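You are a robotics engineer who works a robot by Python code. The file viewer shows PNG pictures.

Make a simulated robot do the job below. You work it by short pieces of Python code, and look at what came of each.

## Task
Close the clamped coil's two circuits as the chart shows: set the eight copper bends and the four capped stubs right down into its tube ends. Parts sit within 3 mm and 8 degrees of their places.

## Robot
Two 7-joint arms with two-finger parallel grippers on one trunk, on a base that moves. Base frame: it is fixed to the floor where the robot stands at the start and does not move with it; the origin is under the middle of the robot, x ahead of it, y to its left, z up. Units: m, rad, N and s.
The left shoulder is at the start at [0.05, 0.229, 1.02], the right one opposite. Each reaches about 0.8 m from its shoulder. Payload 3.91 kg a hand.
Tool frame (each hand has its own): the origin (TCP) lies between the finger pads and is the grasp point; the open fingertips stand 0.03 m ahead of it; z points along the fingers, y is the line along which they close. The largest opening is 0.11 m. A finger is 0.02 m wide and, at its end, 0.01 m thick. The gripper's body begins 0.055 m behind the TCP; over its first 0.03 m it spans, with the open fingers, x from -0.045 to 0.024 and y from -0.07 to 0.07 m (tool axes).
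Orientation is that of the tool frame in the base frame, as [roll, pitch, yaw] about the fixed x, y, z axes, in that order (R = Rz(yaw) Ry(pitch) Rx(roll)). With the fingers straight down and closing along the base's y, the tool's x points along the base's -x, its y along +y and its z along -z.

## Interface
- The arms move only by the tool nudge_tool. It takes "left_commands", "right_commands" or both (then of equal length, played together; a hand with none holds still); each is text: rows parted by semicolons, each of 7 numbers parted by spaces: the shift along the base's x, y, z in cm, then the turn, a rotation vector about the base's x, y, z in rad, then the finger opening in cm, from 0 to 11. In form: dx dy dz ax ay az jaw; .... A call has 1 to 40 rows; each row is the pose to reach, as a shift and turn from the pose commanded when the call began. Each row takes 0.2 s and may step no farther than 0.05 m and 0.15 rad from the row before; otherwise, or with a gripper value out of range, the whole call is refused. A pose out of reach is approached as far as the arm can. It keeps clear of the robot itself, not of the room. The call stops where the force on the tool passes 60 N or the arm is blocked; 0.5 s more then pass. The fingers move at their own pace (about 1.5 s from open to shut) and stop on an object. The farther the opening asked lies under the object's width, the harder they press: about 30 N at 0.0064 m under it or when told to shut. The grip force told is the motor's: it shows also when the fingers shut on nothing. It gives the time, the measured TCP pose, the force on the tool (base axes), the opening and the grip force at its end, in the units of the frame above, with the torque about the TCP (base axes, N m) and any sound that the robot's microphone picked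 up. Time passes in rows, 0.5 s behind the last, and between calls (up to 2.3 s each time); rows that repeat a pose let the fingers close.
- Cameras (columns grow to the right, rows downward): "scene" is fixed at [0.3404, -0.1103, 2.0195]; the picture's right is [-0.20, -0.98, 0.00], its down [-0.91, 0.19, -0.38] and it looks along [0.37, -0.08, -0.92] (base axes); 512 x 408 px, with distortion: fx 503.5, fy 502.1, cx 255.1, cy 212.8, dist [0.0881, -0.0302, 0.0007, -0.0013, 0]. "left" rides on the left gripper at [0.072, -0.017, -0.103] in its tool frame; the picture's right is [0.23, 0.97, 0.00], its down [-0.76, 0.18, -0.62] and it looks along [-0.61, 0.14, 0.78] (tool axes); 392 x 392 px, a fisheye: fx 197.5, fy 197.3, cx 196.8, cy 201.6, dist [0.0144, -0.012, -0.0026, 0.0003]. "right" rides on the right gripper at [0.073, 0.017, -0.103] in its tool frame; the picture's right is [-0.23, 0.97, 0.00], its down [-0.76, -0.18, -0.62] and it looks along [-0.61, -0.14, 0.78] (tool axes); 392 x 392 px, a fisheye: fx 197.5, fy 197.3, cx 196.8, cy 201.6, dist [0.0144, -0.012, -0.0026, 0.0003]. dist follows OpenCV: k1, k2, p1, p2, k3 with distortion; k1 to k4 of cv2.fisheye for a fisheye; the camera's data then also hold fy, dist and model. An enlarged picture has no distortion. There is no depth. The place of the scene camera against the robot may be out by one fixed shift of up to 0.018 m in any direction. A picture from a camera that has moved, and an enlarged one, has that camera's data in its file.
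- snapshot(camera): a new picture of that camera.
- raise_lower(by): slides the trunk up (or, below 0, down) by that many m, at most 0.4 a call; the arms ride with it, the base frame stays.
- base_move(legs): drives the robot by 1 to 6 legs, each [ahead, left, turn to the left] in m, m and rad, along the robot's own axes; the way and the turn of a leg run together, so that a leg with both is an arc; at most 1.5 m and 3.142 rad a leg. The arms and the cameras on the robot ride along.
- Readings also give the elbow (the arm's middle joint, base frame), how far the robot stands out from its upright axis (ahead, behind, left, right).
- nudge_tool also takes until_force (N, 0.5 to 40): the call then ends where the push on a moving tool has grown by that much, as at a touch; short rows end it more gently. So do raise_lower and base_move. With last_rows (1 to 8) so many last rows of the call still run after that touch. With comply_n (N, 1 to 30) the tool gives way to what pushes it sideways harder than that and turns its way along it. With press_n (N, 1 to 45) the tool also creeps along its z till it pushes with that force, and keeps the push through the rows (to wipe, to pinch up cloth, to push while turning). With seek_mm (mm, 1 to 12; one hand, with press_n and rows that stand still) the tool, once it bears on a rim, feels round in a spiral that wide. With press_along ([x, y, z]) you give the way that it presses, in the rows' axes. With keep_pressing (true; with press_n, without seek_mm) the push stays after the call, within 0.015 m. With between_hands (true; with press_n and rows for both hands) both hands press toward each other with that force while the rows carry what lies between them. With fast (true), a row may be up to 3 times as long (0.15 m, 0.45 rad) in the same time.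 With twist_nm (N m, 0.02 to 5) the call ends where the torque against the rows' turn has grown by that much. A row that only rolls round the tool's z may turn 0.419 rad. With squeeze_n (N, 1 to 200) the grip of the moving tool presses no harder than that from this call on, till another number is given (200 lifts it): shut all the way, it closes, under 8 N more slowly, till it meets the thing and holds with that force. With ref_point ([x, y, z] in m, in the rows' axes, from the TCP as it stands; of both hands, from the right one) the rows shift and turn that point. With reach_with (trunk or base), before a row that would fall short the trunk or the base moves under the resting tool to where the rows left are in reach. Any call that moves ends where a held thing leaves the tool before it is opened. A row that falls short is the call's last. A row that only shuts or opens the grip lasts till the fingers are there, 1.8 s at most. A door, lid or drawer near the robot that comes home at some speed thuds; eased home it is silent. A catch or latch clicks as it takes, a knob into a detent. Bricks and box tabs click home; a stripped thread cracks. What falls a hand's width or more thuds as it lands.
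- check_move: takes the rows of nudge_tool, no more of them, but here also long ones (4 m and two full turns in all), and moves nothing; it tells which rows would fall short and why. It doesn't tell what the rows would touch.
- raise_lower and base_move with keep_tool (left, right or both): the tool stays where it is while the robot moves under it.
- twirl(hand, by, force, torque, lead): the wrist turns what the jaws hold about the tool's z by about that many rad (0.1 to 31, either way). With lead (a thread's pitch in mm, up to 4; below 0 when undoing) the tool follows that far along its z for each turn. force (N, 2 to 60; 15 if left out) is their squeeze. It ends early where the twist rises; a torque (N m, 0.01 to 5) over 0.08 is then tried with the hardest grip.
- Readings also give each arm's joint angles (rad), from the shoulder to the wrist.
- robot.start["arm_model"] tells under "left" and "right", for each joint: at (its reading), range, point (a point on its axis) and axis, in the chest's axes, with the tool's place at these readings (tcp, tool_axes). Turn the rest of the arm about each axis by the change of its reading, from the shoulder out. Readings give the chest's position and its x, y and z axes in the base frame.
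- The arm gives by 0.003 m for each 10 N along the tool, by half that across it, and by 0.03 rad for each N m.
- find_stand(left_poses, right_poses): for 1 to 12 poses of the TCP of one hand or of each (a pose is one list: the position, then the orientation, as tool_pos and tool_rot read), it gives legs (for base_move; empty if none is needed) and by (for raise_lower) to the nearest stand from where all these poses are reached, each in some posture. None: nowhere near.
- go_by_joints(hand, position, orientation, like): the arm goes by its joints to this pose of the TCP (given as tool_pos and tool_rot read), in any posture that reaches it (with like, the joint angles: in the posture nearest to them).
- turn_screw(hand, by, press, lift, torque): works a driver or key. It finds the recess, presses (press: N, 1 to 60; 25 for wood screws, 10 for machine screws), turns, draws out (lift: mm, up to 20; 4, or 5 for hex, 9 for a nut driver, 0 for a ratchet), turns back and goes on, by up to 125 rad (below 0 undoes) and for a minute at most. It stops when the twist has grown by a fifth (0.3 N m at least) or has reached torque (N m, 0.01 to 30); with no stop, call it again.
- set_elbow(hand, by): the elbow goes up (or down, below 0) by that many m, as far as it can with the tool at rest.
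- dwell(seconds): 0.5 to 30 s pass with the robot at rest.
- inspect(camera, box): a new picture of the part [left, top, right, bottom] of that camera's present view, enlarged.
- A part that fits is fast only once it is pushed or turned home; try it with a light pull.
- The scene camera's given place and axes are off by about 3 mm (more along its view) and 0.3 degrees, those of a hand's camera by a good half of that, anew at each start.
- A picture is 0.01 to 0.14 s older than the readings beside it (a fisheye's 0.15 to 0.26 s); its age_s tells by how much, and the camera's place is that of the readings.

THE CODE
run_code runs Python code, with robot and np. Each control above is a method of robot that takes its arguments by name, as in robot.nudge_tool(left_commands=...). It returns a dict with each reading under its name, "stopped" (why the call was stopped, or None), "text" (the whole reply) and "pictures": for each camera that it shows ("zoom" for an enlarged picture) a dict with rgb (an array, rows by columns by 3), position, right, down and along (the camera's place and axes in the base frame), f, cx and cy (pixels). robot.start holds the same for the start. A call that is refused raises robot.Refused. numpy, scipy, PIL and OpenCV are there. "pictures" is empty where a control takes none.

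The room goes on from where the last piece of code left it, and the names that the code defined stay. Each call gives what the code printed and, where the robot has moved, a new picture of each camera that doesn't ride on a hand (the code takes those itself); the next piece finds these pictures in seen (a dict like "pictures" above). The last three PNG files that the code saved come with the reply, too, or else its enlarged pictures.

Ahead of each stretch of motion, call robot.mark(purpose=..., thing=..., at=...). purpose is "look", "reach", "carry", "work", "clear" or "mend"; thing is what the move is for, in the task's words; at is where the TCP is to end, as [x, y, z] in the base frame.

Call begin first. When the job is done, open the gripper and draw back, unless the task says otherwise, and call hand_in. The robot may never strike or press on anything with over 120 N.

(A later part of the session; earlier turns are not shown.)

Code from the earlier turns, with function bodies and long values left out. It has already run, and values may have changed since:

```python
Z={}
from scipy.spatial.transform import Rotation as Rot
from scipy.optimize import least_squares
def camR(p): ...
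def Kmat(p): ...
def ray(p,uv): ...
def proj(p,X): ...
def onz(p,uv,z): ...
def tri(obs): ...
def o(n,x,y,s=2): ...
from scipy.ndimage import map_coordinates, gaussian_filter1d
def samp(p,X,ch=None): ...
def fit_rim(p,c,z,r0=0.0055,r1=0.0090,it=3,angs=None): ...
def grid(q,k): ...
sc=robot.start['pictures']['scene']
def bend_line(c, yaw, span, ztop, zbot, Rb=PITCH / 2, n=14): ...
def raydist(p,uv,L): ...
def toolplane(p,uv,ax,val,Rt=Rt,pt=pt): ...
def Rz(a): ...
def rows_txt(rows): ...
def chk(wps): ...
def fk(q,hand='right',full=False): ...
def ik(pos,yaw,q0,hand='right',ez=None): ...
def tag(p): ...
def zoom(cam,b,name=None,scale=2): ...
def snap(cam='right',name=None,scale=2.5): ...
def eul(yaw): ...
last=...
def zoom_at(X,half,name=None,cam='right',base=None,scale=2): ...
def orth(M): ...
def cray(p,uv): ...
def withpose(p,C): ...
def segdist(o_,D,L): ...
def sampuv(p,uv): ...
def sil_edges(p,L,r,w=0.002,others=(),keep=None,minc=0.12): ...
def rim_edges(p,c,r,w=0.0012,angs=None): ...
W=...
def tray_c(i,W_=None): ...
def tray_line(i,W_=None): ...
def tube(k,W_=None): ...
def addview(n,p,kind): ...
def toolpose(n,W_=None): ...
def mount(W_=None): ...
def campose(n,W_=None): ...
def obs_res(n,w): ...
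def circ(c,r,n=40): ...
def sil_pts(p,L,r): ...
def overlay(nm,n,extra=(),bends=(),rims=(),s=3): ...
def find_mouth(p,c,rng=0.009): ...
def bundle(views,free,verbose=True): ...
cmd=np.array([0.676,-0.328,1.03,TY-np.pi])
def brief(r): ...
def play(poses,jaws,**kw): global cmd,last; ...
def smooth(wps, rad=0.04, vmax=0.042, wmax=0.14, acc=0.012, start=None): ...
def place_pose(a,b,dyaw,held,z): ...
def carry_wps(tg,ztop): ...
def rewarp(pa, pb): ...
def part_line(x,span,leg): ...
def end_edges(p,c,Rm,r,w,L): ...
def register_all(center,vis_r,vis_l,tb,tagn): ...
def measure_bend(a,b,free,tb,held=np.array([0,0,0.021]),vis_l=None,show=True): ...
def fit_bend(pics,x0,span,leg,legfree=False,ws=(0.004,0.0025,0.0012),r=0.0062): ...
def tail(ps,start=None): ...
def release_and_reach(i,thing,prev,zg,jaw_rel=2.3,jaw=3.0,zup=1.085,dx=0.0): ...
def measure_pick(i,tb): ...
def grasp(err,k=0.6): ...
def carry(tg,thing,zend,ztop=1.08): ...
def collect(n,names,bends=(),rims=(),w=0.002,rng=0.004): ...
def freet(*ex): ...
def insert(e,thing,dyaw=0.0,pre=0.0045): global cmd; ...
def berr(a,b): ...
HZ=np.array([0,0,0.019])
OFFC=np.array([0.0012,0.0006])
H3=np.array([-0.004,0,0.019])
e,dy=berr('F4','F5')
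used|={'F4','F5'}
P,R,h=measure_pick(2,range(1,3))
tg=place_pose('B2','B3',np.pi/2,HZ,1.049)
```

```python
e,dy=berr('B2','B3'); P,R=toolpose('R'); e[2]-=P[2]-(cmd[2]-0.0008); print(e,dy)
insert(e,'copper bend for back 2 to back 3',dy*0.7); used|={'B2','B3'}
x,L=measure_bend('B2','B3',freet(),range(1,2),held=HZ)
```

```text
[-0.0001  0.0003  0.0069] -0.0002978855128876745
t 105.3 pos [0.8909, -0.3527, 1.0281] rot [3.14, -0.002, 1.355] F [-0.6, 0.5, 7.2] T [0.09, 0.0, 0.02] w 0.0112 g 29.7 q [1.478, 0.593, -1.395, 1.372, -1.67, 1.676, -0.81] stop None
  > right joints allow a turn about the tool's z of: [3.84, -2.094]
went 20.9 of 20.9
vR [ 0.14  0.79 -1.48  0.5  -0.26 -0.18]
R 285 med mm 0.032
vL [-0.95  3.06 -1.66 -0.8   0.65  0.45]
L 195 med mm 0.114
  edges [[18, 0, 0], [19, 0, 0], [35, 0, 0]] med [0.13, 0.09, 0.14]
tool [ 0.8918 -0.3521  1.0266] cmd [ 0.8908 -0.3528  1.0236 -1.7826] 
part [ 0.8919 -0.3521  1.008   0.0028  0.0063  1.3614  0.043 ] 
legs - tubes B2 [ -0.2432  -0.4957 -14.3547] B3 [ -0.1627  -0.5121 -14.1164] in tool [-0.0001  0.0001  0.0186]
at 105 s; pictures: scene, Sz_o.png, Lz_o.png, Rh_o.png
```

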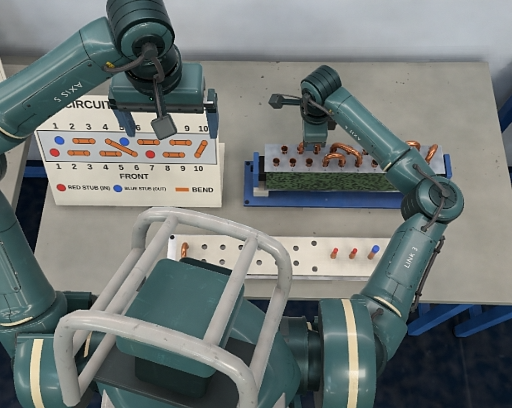

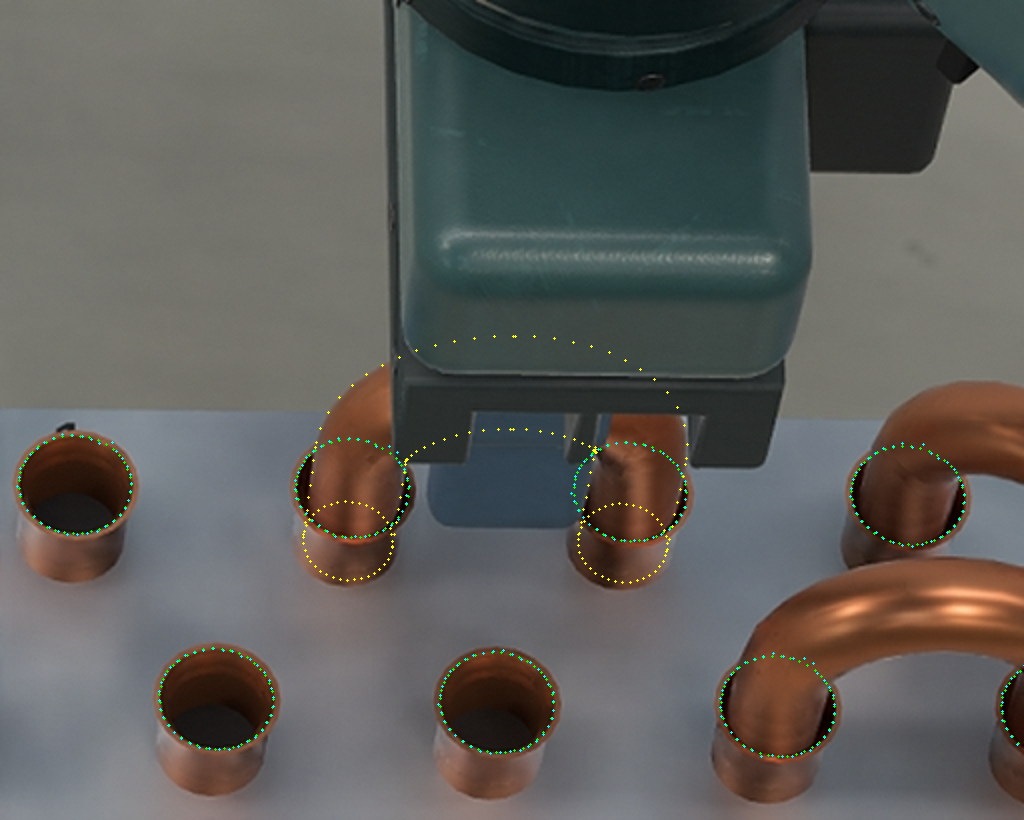

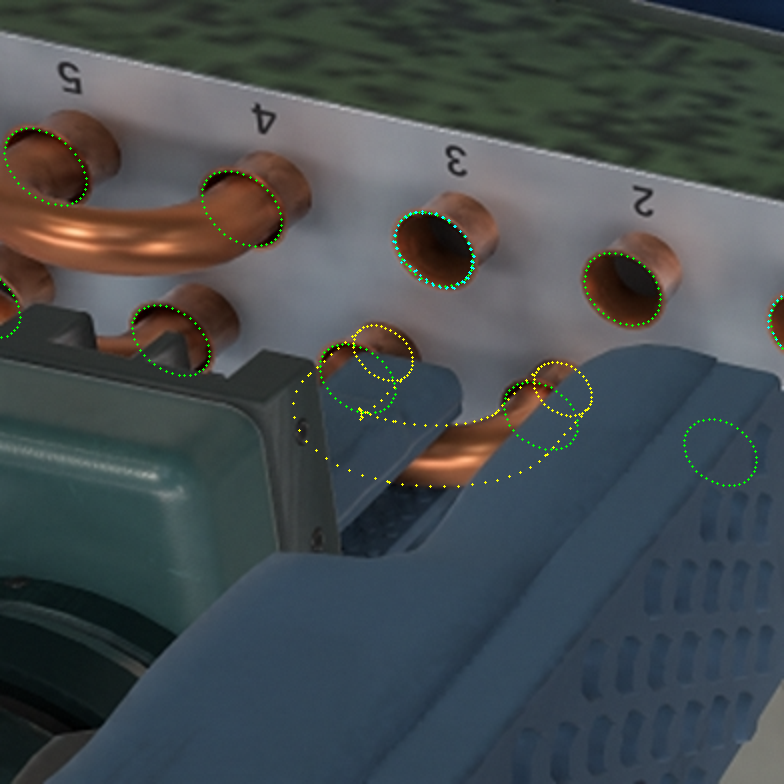

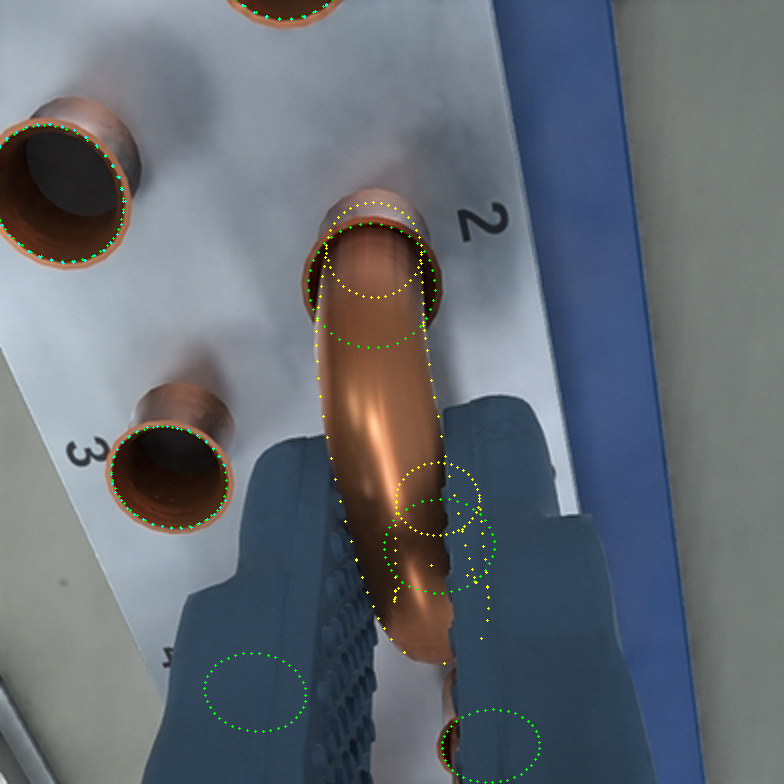

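```python
release_and_reach(1,'copper bend for front 2 to front 3','copper bend for back 2 to back 3',0.0192,jaw_rel=2.0,zup=1.085)
P,R,h=measure_pick(1,range(1,2))
assert np.abs(h-HZ).max()<0.0035
grasp(R@(h-HZ))
tg=place_pose('F2','F3',np.pi/2,HZ,1.049); tg[:2]-=OFFC
carry(tg,'copper bend for front 2 to front 3',1.028,ztop=1.08)
x,L=measure_bend('F2','F3',freet('F2','F3'),[],held=HZ)
```

```text
t 106.7 pos [0.8909, -0.3527, 1.026] rot [3.142, -0.002, 1.355] F [-1.0, 0.1, 0.3] T [0.0, 0.04, -0.02] w 0.0204 g 0.1 q [1.475, 0.597, -1.396, 1.375, -1.67, 1.672, -0.808] stop None
  > right joints allow a turn about the tool's z of: [3.84, -2.094]
20 every row is in reach
t 111.1 pos [0.7428, -0.0208, 0.8858] rot [-3.138, 0.001, -0.211] F [0.4, 0.3, -0.2] T [0.01, 0.05, -0.05] w 0.0301 g 0.1 q [1.21, -0.019, -1.655, 1.627, -1.934, 1.515, 1.66] stop None
  > right joints allow a turn about the tool's z of: [1.745, -4.712]
vR [-0.67 -0.19 -0.68  0.15  0.07  0.1 ]
R 48 med mm 0.087
tool [ 0.7419 -0.0215  0.8841] [-3.1383  0.0021 -0.211 ] tool-cmd [ 0.162  -0.5758 -0.7895] bend in tool [-0.1907 -1.1925 19.1149]
t 112.5 pos [0.7414, -0.0217, 0.885] rot [-3.138, 0.001, -0.211] F [-0.1, 0.0, -0.2] T [0.0, -0.02, -0.04] w 0.0112 g 29.8 q [1.21, -0.023, -1.655, 1.623, -1.934, 1.515, 1.66] stop None
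  > right_mean force: [0.1, -0.05, -0.12]
  > right joints allow a turn about the tool's z of: [1.745, -4.712]
21 every row is in reach
t 117.0 pos [0.864, -0.3267, 1.0468] rot [-3.141, -0.001, 1.357] F [0.4, -0.4, -0.1] T [-0.02, 0.03, 0.02] w 0.0112 g 29.9 q [1.524, 0.625, -1.41, 1.529, -1.613, 1.703, -0.681] stop None
  > right joints allow a turn about the tool's z of: [3.665, -2.269]
vR [ 0.75  0.1  -0.64 -0.13 -0.18 -0.68]
R 108 med mm 0.03
vL [-1.26  1.62 -0.33 -0.75 -0.36  2.62]
L 107 med mm 0.159
  edges [[44, 1, 0], [38, 0, 0], [42, 1, 6]] med [0.28, 0.09, 0.08]
tool [ 0.8646 -0.3269  1.0478] cmd [ 0.8625 -0.3269  1.049  -1.7824] 
part [ 0.8645 -0.3267  1.0293  0.0043 -0.0163  1.3582  0.043 ] 
legs - tubes F2 [0.7861 0.3379 7.3783] F3 [0.7464 0.3517 6.7579] in tool [ 0.0002 -0.0001  0.0185]
at 117 s; pictures: scene, Sz_o.png, Lz_o.png, Rh_o.png
```

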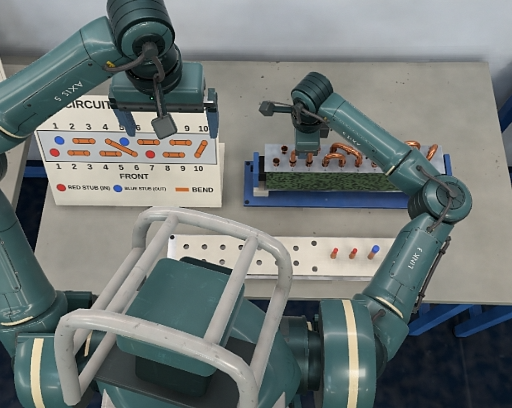

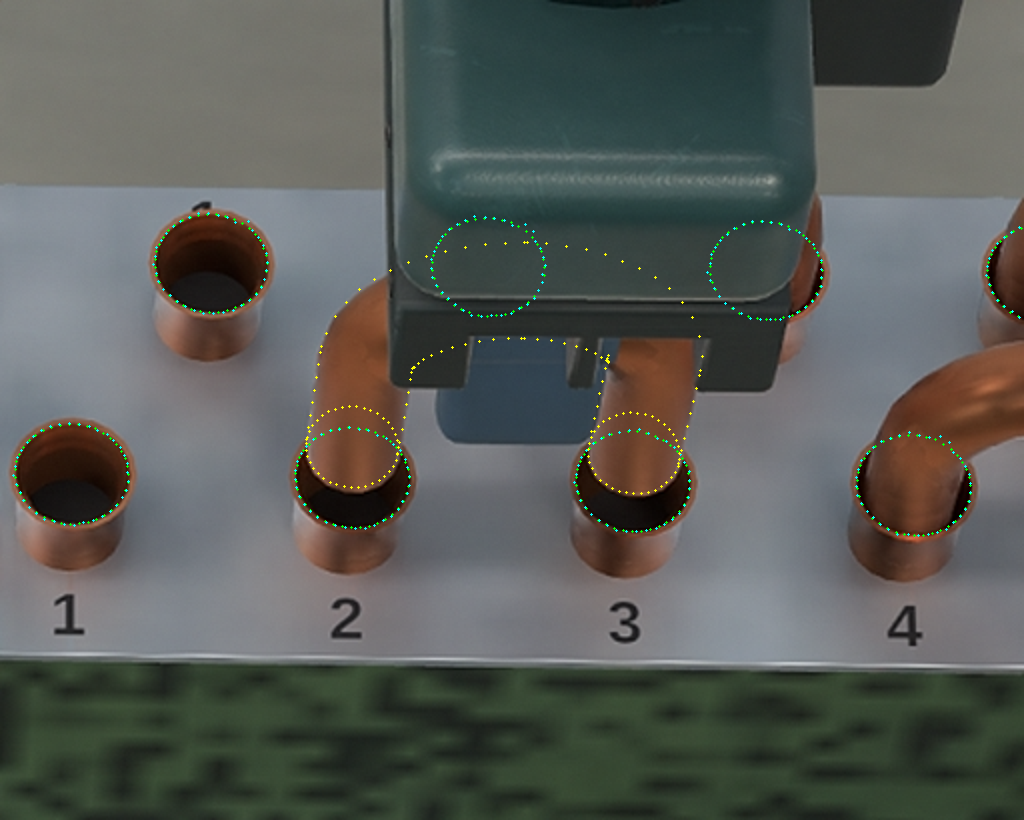

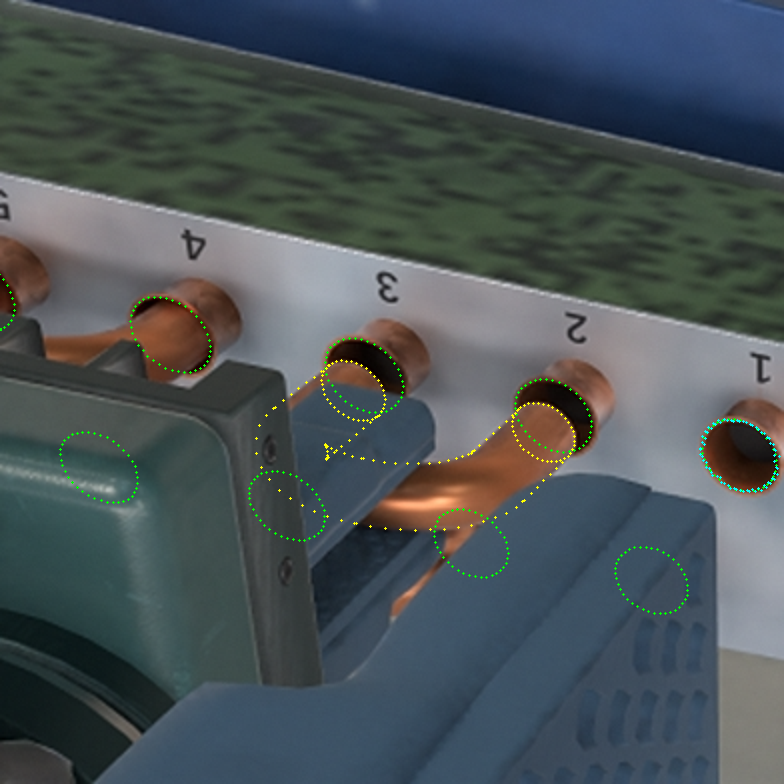

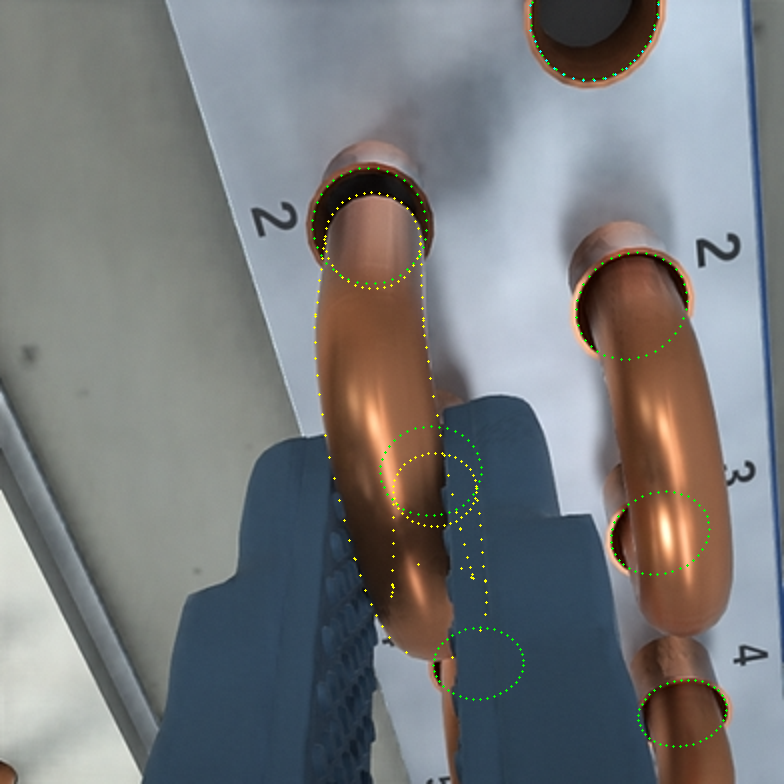

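```python
e,dy=berr('F2','F3'); P,R=toolpose('R'); e[2]-=P[2]-(cmd[2]-0.0008); print(e,dy)
insert(e,'copper bend for front 2 to front 3',dy*0.7); used|={'F2','F3'}
x,L=measure_bend('F2','F3',freet(),[],held=HZ)
ZT=W['tray'][2]-0.031
def profile(p,c,hs):
    for h_ in hs:
        X=np.array([c[0],c[1],ZT+h_]); n=np.cross([0,0,1],X-p['position']); n/=np.linalg.norm(n); s=np.linspace(-0.012,0.012,241)
        I=samp(p,X+np.outer(s,n)); m=(I.max(1)-I.min(1))/(I.max(1)+5)>0.25
        if m.any(): print('  h',round(h_*1000),'dia',round((s[m].max()-s[m].min())*1000,1),'mid',round((s[m].max()+s[m].min())*500,1),I[np.where(m)[0][0]+8].round())
pl=snap('left'); zoom_at((tray_c(10)+tray_c(11))/2,28,'Lst',cam='left',base=pl,scale=3)
print('red'); profile(withpose(Z['r3s'],campose('3')),tray_c(10),np.arange(0,0.052,0.003))
print('blue'); profile(withpose(Z['r3'],campose('3')),tray_c(11),np.arange(0.03,0.072,0.003))
for i,q in ((9,(129,341)),(10,(347,344)),(11,(584,318)),(12,(805,321))):
    ps_=withpose(Z['trayR'],campose('s')); d=ray(ps_,o('trayR',*q)[1]); c=tray_c(i); t=((c-ps_['position'])[:2]@d[:2])/(d[:2]@d[:2]); X=ps_['position']+t*d; print(i,'top',(X[2]-ZT)*1000,(X-c)[:2]*1000)
```

```text
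[0.0008 0.0001 0.0075] 0.001059259866333484
t 119.1 pos [0.8627, -0.3266, 1.0283] rot [3.138, 0.003, 1.358] F [0.4, -1.1, 10.1] T [-0.08, 0.08, 0.02] w 0.0112 g 30.0 q [1.489, 0.632, -1.426, 1.541, -1.641, 1.667, -0.679] stop None
  > right joints allow a turn about the tool's z of: [3.665, -2.269]
went 18.5 of 21.5
vR [ 0.26  0.29 -0.91 -0.17 -0.04 -1.01]
R 107 med mm 0.038
vL [-0.97  2.22 -1.99 -0.24  0.66  1.53]
L 107 med mm 0.163
  edges [[22, 0, 0], [26, 0, 0], [32, 0, 0]] med [0.27, 0.1, 0.1]
tool [ 0.8632 -0.3265  1.027 ] cmd [ 0.8617 -0.327   1.023  -1.7816] 
part [ 0.8634 -0.3252  1.0078  0.0177  0.0349  1.3438  0.043 ] 
legs - tubes F2 [ -1.1204  -0.2618 -15.0216] F3 [ -1.6781  -0.1138 -13.6918] in tool [ 0.0014 -0.0002  0.0192]
red
  h 0 dia 13.5 mid 0.1 [165. 141. 122.]
  h 3 dia 12.0 mid 0.2 [152. 108.  83.]
  h 6 dia 12.2 mid 0.2 [149. 104.  80.]
  h 9 dia 12.2 mid 0.2 [147. 101.  75.]
  h 12 dia 12.2 mid 0.2 [148. 100.  74.]
  h 15 dia 12.3 mid 0.2 [146.  97.  70.]
  h 18 dia 12.4 mid 0.2 [148.  97.  69.]
  h 21 dia 12.4 mid 0.2 [155. 108.  81.]
  h 24 dia 11.4 mid 0.3 [156. 112.  88.]
  h 27 dia 9.3 mid 0.4 [155. 108.  80.]
  h 30 dia 9.0 mid 0.3 [113.  49.  46.]
  h 33 dia 10.1 mid 0.2 [121.  58.  56.]
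  h 36 dia 10.2 mid 0.3 [121.  57.  55.]
  h 39 dia 10.2 mid 0.3 [119.  54.  52.]
  h 42 dia 10.2 mid 0.3 [122.  54.  52.]
  h 45 dia 10.2 mid 0.3 [122.  43.  41.]
  h 48 dia 10.2 mid 0.3 [173.  61.  59.]
  h 51 dia 8.4 mid 0.3 [179.  69.  68.]
blue
  h 30 dia 12.0 mid 0.6 [160. 118.  90.]
  h 33 dia 11.9 mid 0.7 [158. 114.  87.]
  h 36 dia 11.9 mid 0.6 [156. 112.  85.]
  h 39 dia 11.9 mid 0.7 [151. 107.  80.]
  h 42 dia 11.8 mid 0.6 [143. 103.  78.]
  h 45 dia 3.8 mid 0.6 [ 85.  74. 106.]
  h 48 dia 13.3 mid 0.6 [ 65.  84. 137.]
  h 51 dia 14.8 mid 0.5 [ 63.  86. 147.]
  h 54 dia 15.2 mid 0.5 [ 64.  85. 144.]
  h 57 dia 15.4 mid 0.6 [ 58.  79. 138.]
  h 60 dia 15.4 mid 0.6 [ 57.  78. 135.]
  h 63 dia 15.5 mid 0.7 [ 57.  82. 144.]
  h 66 dia 15.5 mid 0.7 [ 84. 111. 180.]
  h 69 dia 12.2 mid 0.5 [ 99. 124. 187.]
9 top 51.15798800352223 [0.1806 0.2346]
10 top 51.421728435144146 [0.2728 0.2933]
11 top 70.1660983570822 [0.5085 0.4626]
12 top 70.13134344125027 [0.7173 0.5609]
at 119 s; pictures: scene, Lz_o.png, Rh_o.png, Lst.png
```

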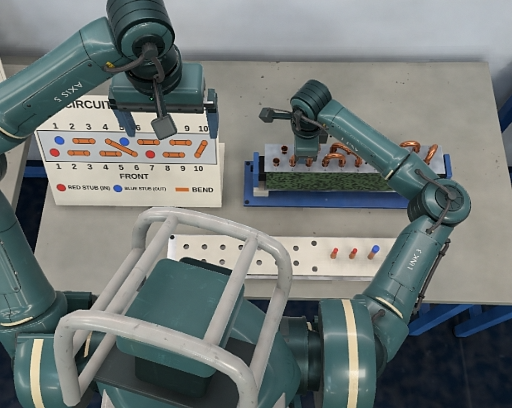

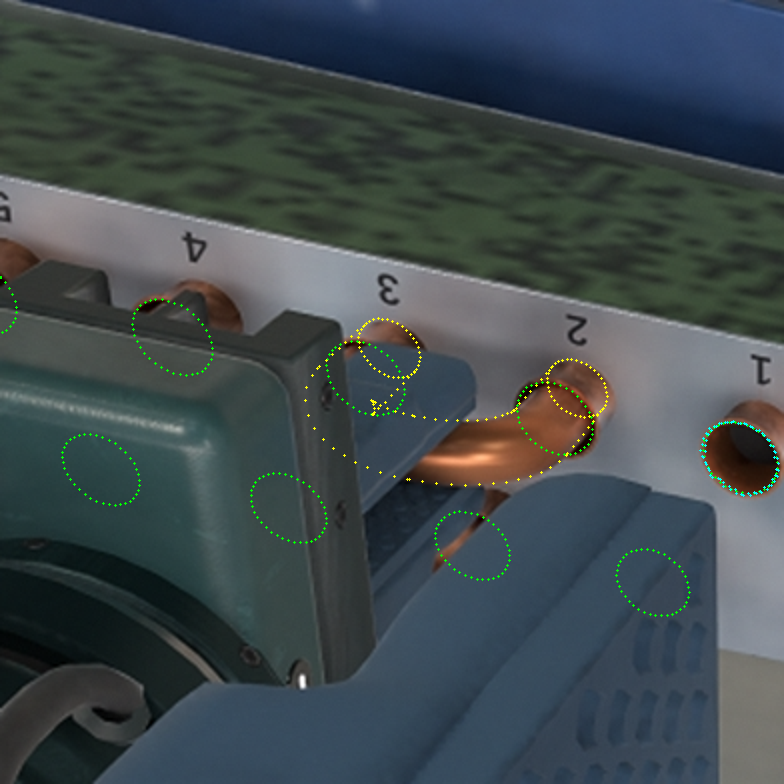

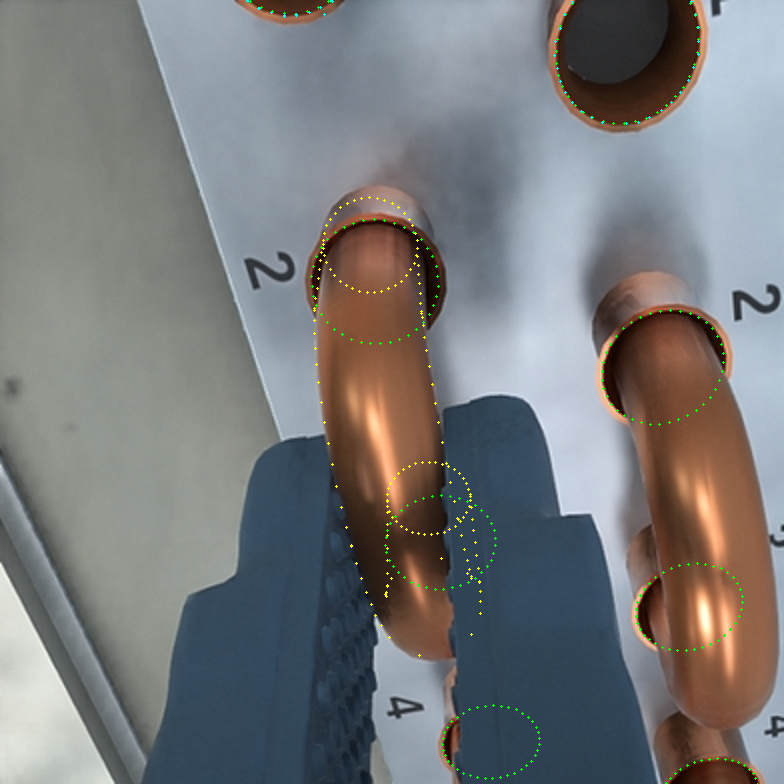

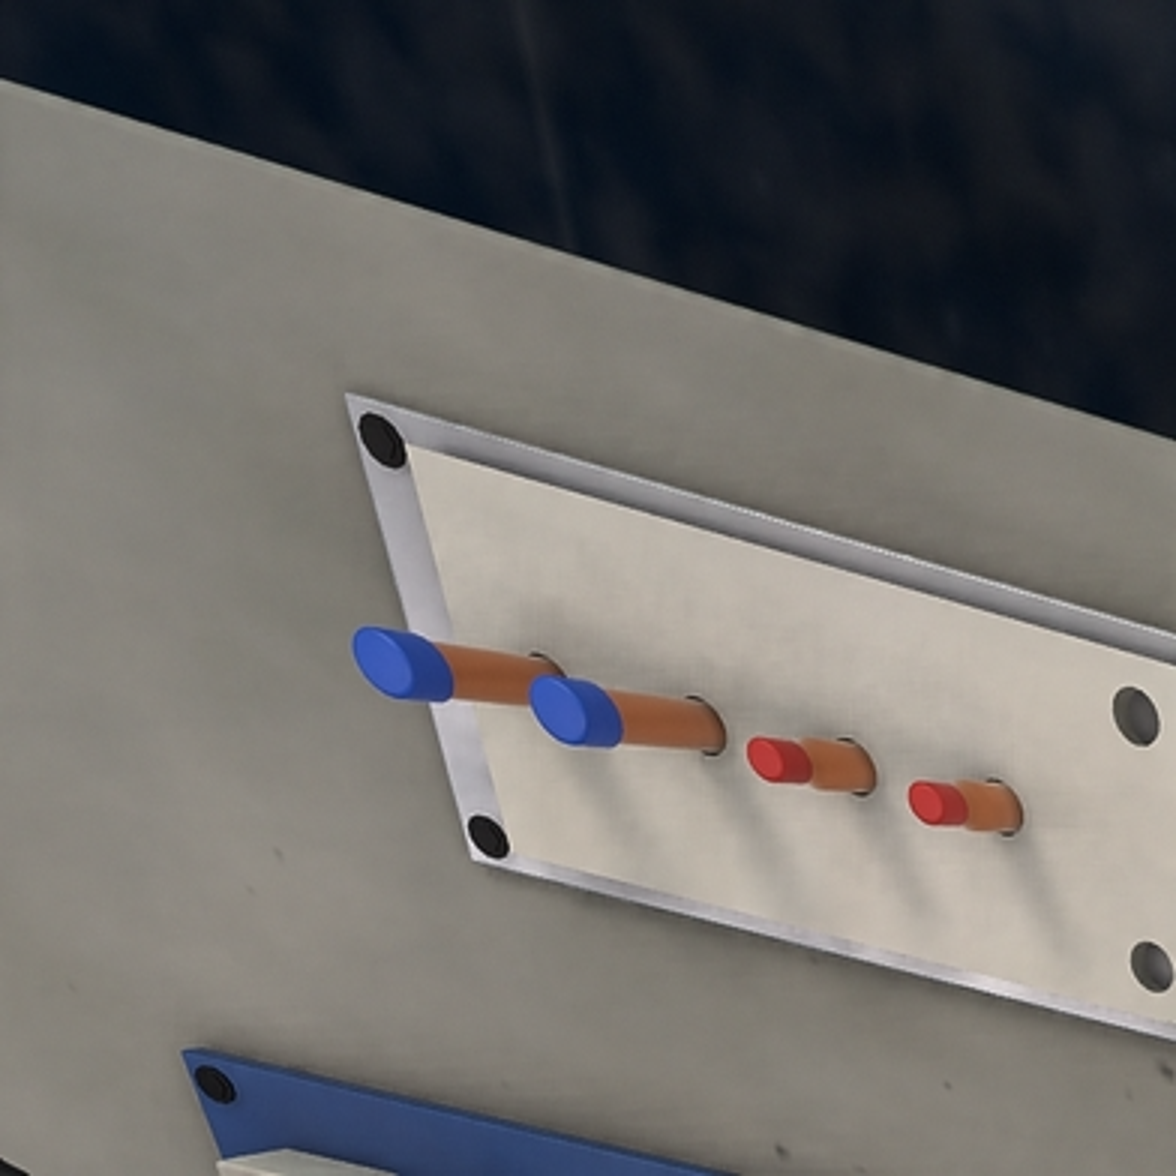

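```python
PAIRS=[('B4','F6'),('B10','F10'),('B8','B9'),('F8','F9'),('B6','B7'),('F4','F5'),('B2','B3'),('F2','F3')]
STUB={'red':dict(top=0.061,segs=[(0.0,0.033,0.0061),(0.047,0.059,0.0051)],rc=0.0051),'blue':dict(top=0.080,segs=[(0.0,0.056,0.0061),(0.066,0.078,0.0077)],rc=0.0077)}
def sat(I): return (I.max(-1)-I.min(-1))/(I.max(-1)+12)
def colsc(I,col):
    if col=='blue': return (I[...,2]-I[...,1])/(I[...,2]+I[...,1]+10)-0.05
    return (I[...,0]-I[...,2])/(I[...,0]+I[...,2]+10)
def edge1(p,X,n,w,col):
    uv=proj(p,X+np.outer(np.linspace(-w,w,61),n)); I=sampuv(p,uv)
    if np.isnan(I).any(): return None
    c=colsc(I,col)
    if c[:8].mean()-c[-8:].mean()<0.08 or c[-8:].mean()>0.13: return None
    px=np.linalg.norm(uv[1]-uv[0]); k=gaussian_filter1d(c,max(1,1/px),order=1).argmin()
    g=abs(gaussian_filter1d(I@[.3,.59,.11],max(1,0.6/px),order=1)); h=int(1.5/px)+1; a_=max(k-h,0); k2=a_+g[a_:k+h+1].argmax()
    if g[k2]/px>6: k=k2
    return uv[k] if 2<k<58 else None
def hidden(p,X,tool):
    if tool is None: return False
    P,R,wd=tool; d=p['position']-X; n=np.linalg.norm(d); Q=(X+np.outer(np.linspace(0,min(n,0.2),120),d/n)-P)@R; ay=abs(Q[:,1])
    f=(abs(Q[:,0])<0.0115)&(ay>wd/2-0.0003)&(ay<wd/2+0.016)&(Q[:,2]<0.032)&(Q[:,2]>-0.055)
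    b=(Q[:,2]<-0.05)&(Q[:,2]>-0.1)&(((abs(Q[:,0])<0.026)&(ay<0.072))|((Q[:,0]>-0.047)&(Q[:,0]<0)&(ay<0.02)))
    return bool(f.any() or b.any())
def stub_R(x): return Rot.from_rotvec([x[3],x[4],0]).as_matrix()
def fit_stub(pics,b0,col,zmin,tool=None,sig=(.003,.003,.002,.03,.03),ws=(0.004,0.0025,0.0012)):
    S=STUB[col]; x=np.r_[b0,0,0]; xp=x.copy()
    for w in ws:
        Rm=stub_R(x); ax=Rm[:,2]; E=[]
        for ip,p in enumerate(pics):
            o_=p['position']
            for si,(h0,h1,r) in enumerate(S['segs']):
                for h_ in np.arange(h0+0.001,h1,0.002):
                    X=x[:3]+ax*h_
                    if X[2]<zmin+0.003: continue
                    n=np.cross(ax,X-o_); n/=np.linalg.norm(n)
                    for sg in (1,-1):
                        Xs=X+sg*n*r; d=(Xs-o_)/np.linalg.norm(Xs-o_)
                        if hidden(p,Xs,tool): continue
                        if si==0 and segdist(o_,d[None],x[:3]+np.outer([S['segs'][1][0],S['top']],ax))[0]<S['rc']+0.0003: continue
                        uv=edge1(p,Xs,sg*n,w,col if si else 'red')
                        if uv is not None: E.append((ip,'s',r,0,ray(p,uv)))
            v=Rm.T@(o_-x[:3]); a0=np.arctan2(v[1],v[0])
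            for h_,r,aa,cc in ((0,0.0061,a0,'red'),(S['top']-0.0007,S['rc'],a0+np.pi,col)):
                c=x[:3]+ax*h_
                if c[2]<zmin+0.001: continue
                for a in aa+np.linspace(-1.2,1.2,13):
                    n=Rm@[np.cos(a),np.sin(a),0]
                    if hidden(p,c+n*r,tool): continue
                    uv=edge1(p,c+n*r,n,w,cc)
                    if uv is not None: E.append((ip,'e',r,h_,ray(p,uv)))
        def rs(x):
            ax=stub_R(x)[:,2]; out=[]
            for ip,k,r,h_,d in E:
                o_=pics[ip]['position']
                if k=='s': n=np.cross(ax,d); out.append(abs((x[:3]-o_)@n)/np.linalg.norm(n)-r)
                else: c=x[:3]+ax*h_; out.append(np.linalg.norm(o_+d*((c-o_)@ax)/(d@ax)-c)-r)
            return np.array(out)
        def f(x):
            e=rs(x)/(w/6); return np.r_[np.sign(e)*np.sqrt(np.log1p(e*e)),(x-xp)/sig]
        x=least_squares(f,x,x_scale=[1e-3]*3+[1e-2]*2).x
    e=rs(x); ii=np.array([q[0] for q in E]); kk=np.array([q[1] for q in E])
    print('  edges',[(int(((ii==i)&(kk=='s')).sum()),int(((ii==i)&(kk=='e')).sum()),round(float(np.median(abs(e[ii==i])))*1000,2) if (ii==i).any() else None) for i in range(len(pics))])
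    return x
def stub_draw(p,x,col):
    S=STUB[col]; ax=stub_R(x)[:,2]
    return [sil_pts(p,x[:3]+np.outer(np.arange(a,b,0.002),ax),r) for a,b,r in S['segs']]+[circ(x[:3],0.0061),circ(x[:3]+ax*(S['top']-0.0007),S['rc'])]
# where the stubs stand, from the earlier views
SB={}
for i,col in ((9,'red'),(10,'red'),(11,'blue'),(12,'blue')):
    pics=[withpose(Z['trayR'],campose('s')),withpose(Z['r1trayR'],campose('1')),withpose(Z['r2d' if i<11 else 'r2e'],campose('2'))]+([withpose(Z['r3s'],campose('3'))] if i<11 else [])
    b0=np.r_[tray_c(i)[:2],ZT-0.012]; SB[i]=fit_stub(pics,b0,col,ZT+0.002); print(i,(SB[i][:3]-b0)*1000,SB[i][3:])
release_and_reach(9,'red stub for front 1','copper bend for front 2 to front 3',0.039-0.031,jaw_rel=2.0,zup=1.085)
p=snap('right','rx'); zoom('right',[140,105,250,215],'Rh',3)
```

```text
edges [(28, 13, 0.05), (28, 13, 0.09), (28, 6, 0.21), (28, 13, 0.06)]
9 [0.0449 0.184  0.8736] [0.0044 0.0104]
  edges [(28, 13, 0.1), (28, 13, 0.1), (28, 5, 0.77), (28, 13, 0.1)]
10 [0.1325 0.2951 0.7122] [0.0065 0.0099]
  edges [(45, 13, 0.12), (27, 13, 0.21), (50, 13, 0.12)]
11 [-0.64    1.066   1.6219] [0.0046 0.0102]
  edges [(48, 13, 0.15), (34, 13, 0.23), (52, 13, 0.16)]
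12 [-0.6369  1.564   1.873 ] [0.0086 0.0105]
t 120.3 pos [0.861, -0.3259, 1.025] rot [-3.139, 0.002, 1.358] F [0.4, -0.6, 0.3] T [-0.03, -0.02, 0.0] w 0.0202 g 0.1 q [1.484, 0.634, -1.428, 1.545, -1.642, 1.663, -0.675] stop None
  > right joints allow a turn about the tool's z of: [3.665, -2.269]
20 every row is in reach
t 124.8 pos [0.6659, -0.3723, 0.8738] rot [3.138, -0.004, -0.211] F [0.2, 0.3, -0.5] T [0.02, -0.01, 0.02] w 0.0301 g 0.1 q [1.093, 1.162, -1.576, 2.183, -1.993, 1.326, 1.065] stop None
  > right joints allow a turn about the tool's z of: [1.92, -4.189]
at 125 s; pictures: scene, rx.png, Rh.png
```

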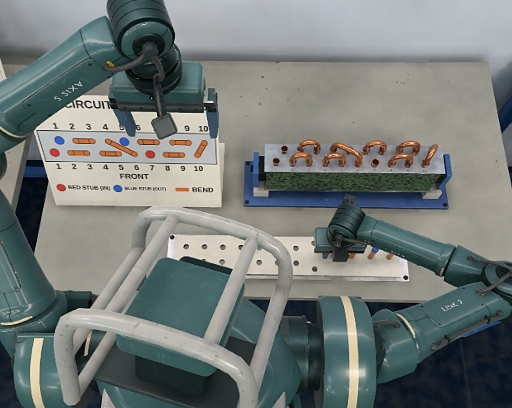

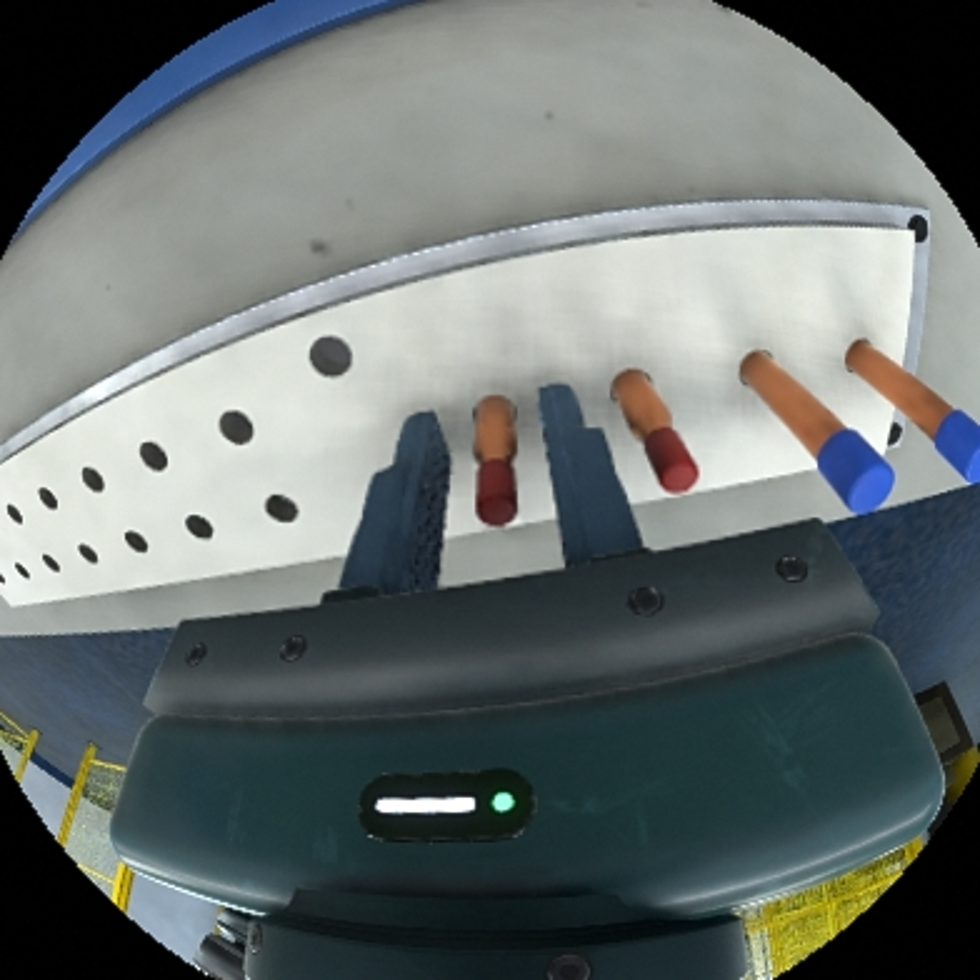

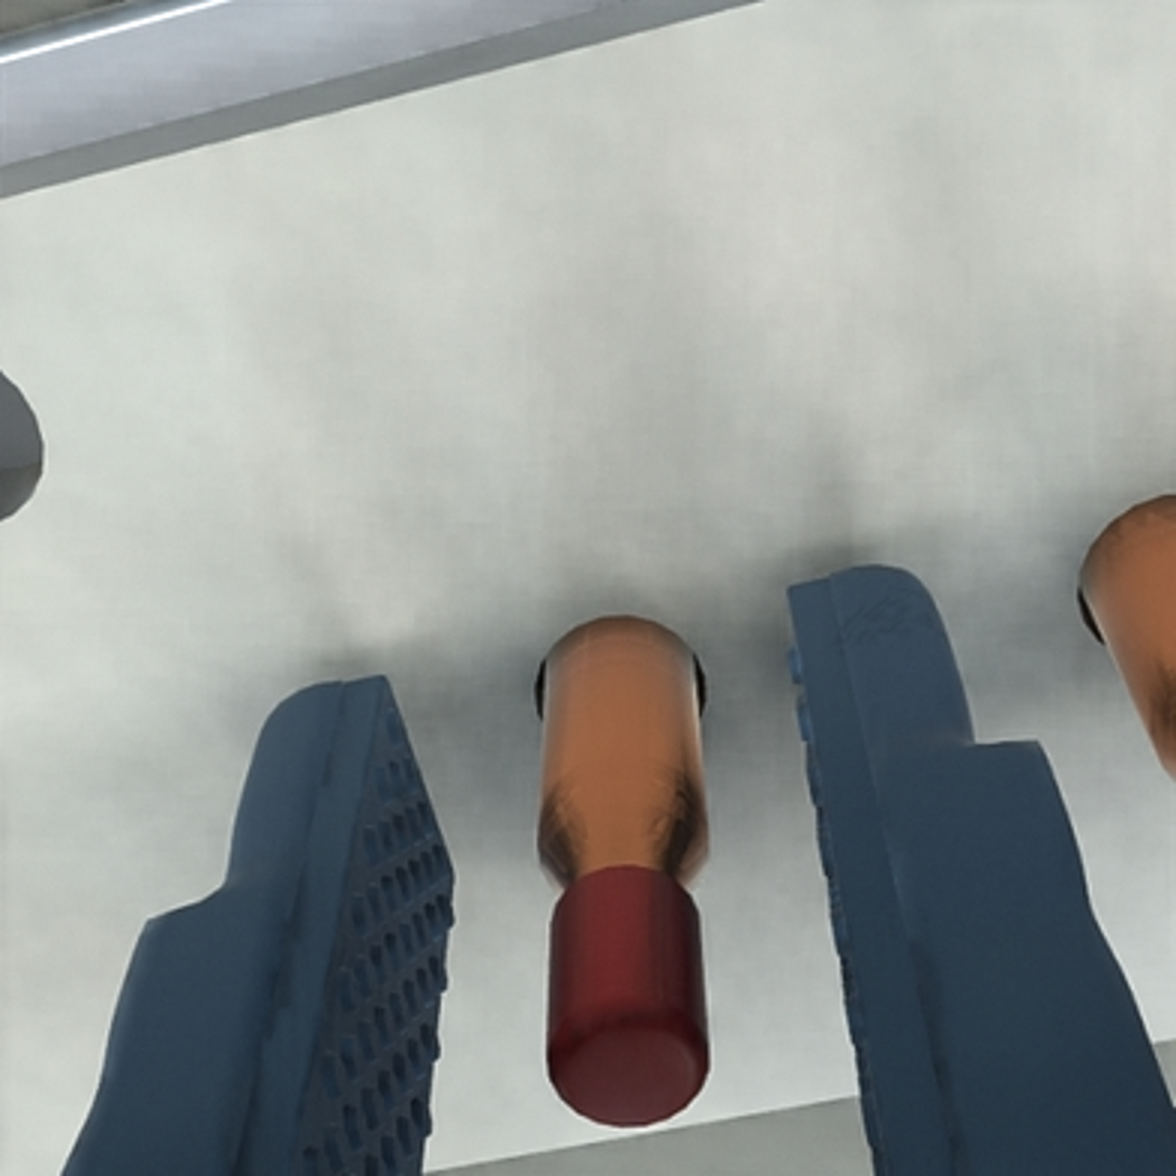

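```python
STUB={'red':dict(top=0.0618,segs=[(0.0,0.033,0.0061),(0.048,0.060,0.0051)],rc=0.0051),'blue':dict(top=0.0818,segs=[(0.0,0.056,0.0061),(0.068,0.080,0.0077)],rc=0.0077)}
def measure_stub_pick(i,col):
    pr=snap('right','rx'); addview('R',pr,'hand'); zoom('right',[145,125,255,235],'Rh'); P,R=toolpose('R'); W['vR'][2]=cmd[2]-0.0006-P[2]; P,R=toolpose('R')
    p=withpose(Z['Rh'],campose('R'))
    x=fit_stub([p],np.r_[tray_c(i)[:2],ZT-0.012],col,ZT+0.002,tool=(P,R,last['right_gripper_width']),sig=(.003,.003,.0003,.005,.005))
    h=R.T@(x[:3]-P); print('stub foot in tool',h*1000,x[3:]); overlay('Rh','R',extra=stub_draw(p,x,col),s=2); return P,R,h
P,R,h=measure_stub_pick(9,'red'); HS=np.array([0,0,0.051])
assert np.abs(h-HS).max()<0.0035
grasp(R@(h-HS),0.7)
def stub_target(k,hs,gap=0.007): return np.r_[tube(k)[:2]-OFFC,tube(k)[2]+hs[2]+gap+0.0008,W['coil'][3]-np.pi]
tg=stub_target('F1',HS)
carry(tg,'red stub for front 1',tg[2]-0.021,ztop=1.075)
p=snap('right','rx'); zoom('right',[140,105,250,215],'Rh',3); zoom_at(tube('F1')+[0,0,0.02],24,'Sz',cam='scene',base=withpose(sc,campose('s')))
```

```text
edges [(28, 13, 0.08)]
stub foot in tool [-0.9314  0.3899 50.9843] [ 0.0013 -0.0016]
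t 126.2 pos [0.6631, -0.3719, 0.8735] rot [3.138, -0.004, -0.211] F [0.1, -0.2, 0.5] T [0.03, 0.02, 0.04] w 0.0113 g 29.9 q [1.091, 1.168, -1.576, 2.187, -1.995, 1.325, 1.063] stop None
  > right_mean force: [-0.43, 0.11, -0.01]
  > right joints allow a turn about the tool's z of: [1.92, -4.189]
18 every row is in reach
t 129.9 pos [0.8747, -0.2729, 1.0379] rot [3.138, -0.002, -0.211] F [-0.2, -0.1, 0.1] T [0.0, 0.03, -0.01] w 0.0113 g 29.6 q [1.499, 0.483, -1.405, 1.489, -1.649, 1.7, 0.986] stop None
  > right joints allow a turn about the tool's z of: [1.92, -3.84]
at 130 s; pictures: scene, rx.png, Rh.png, Sz.png
```

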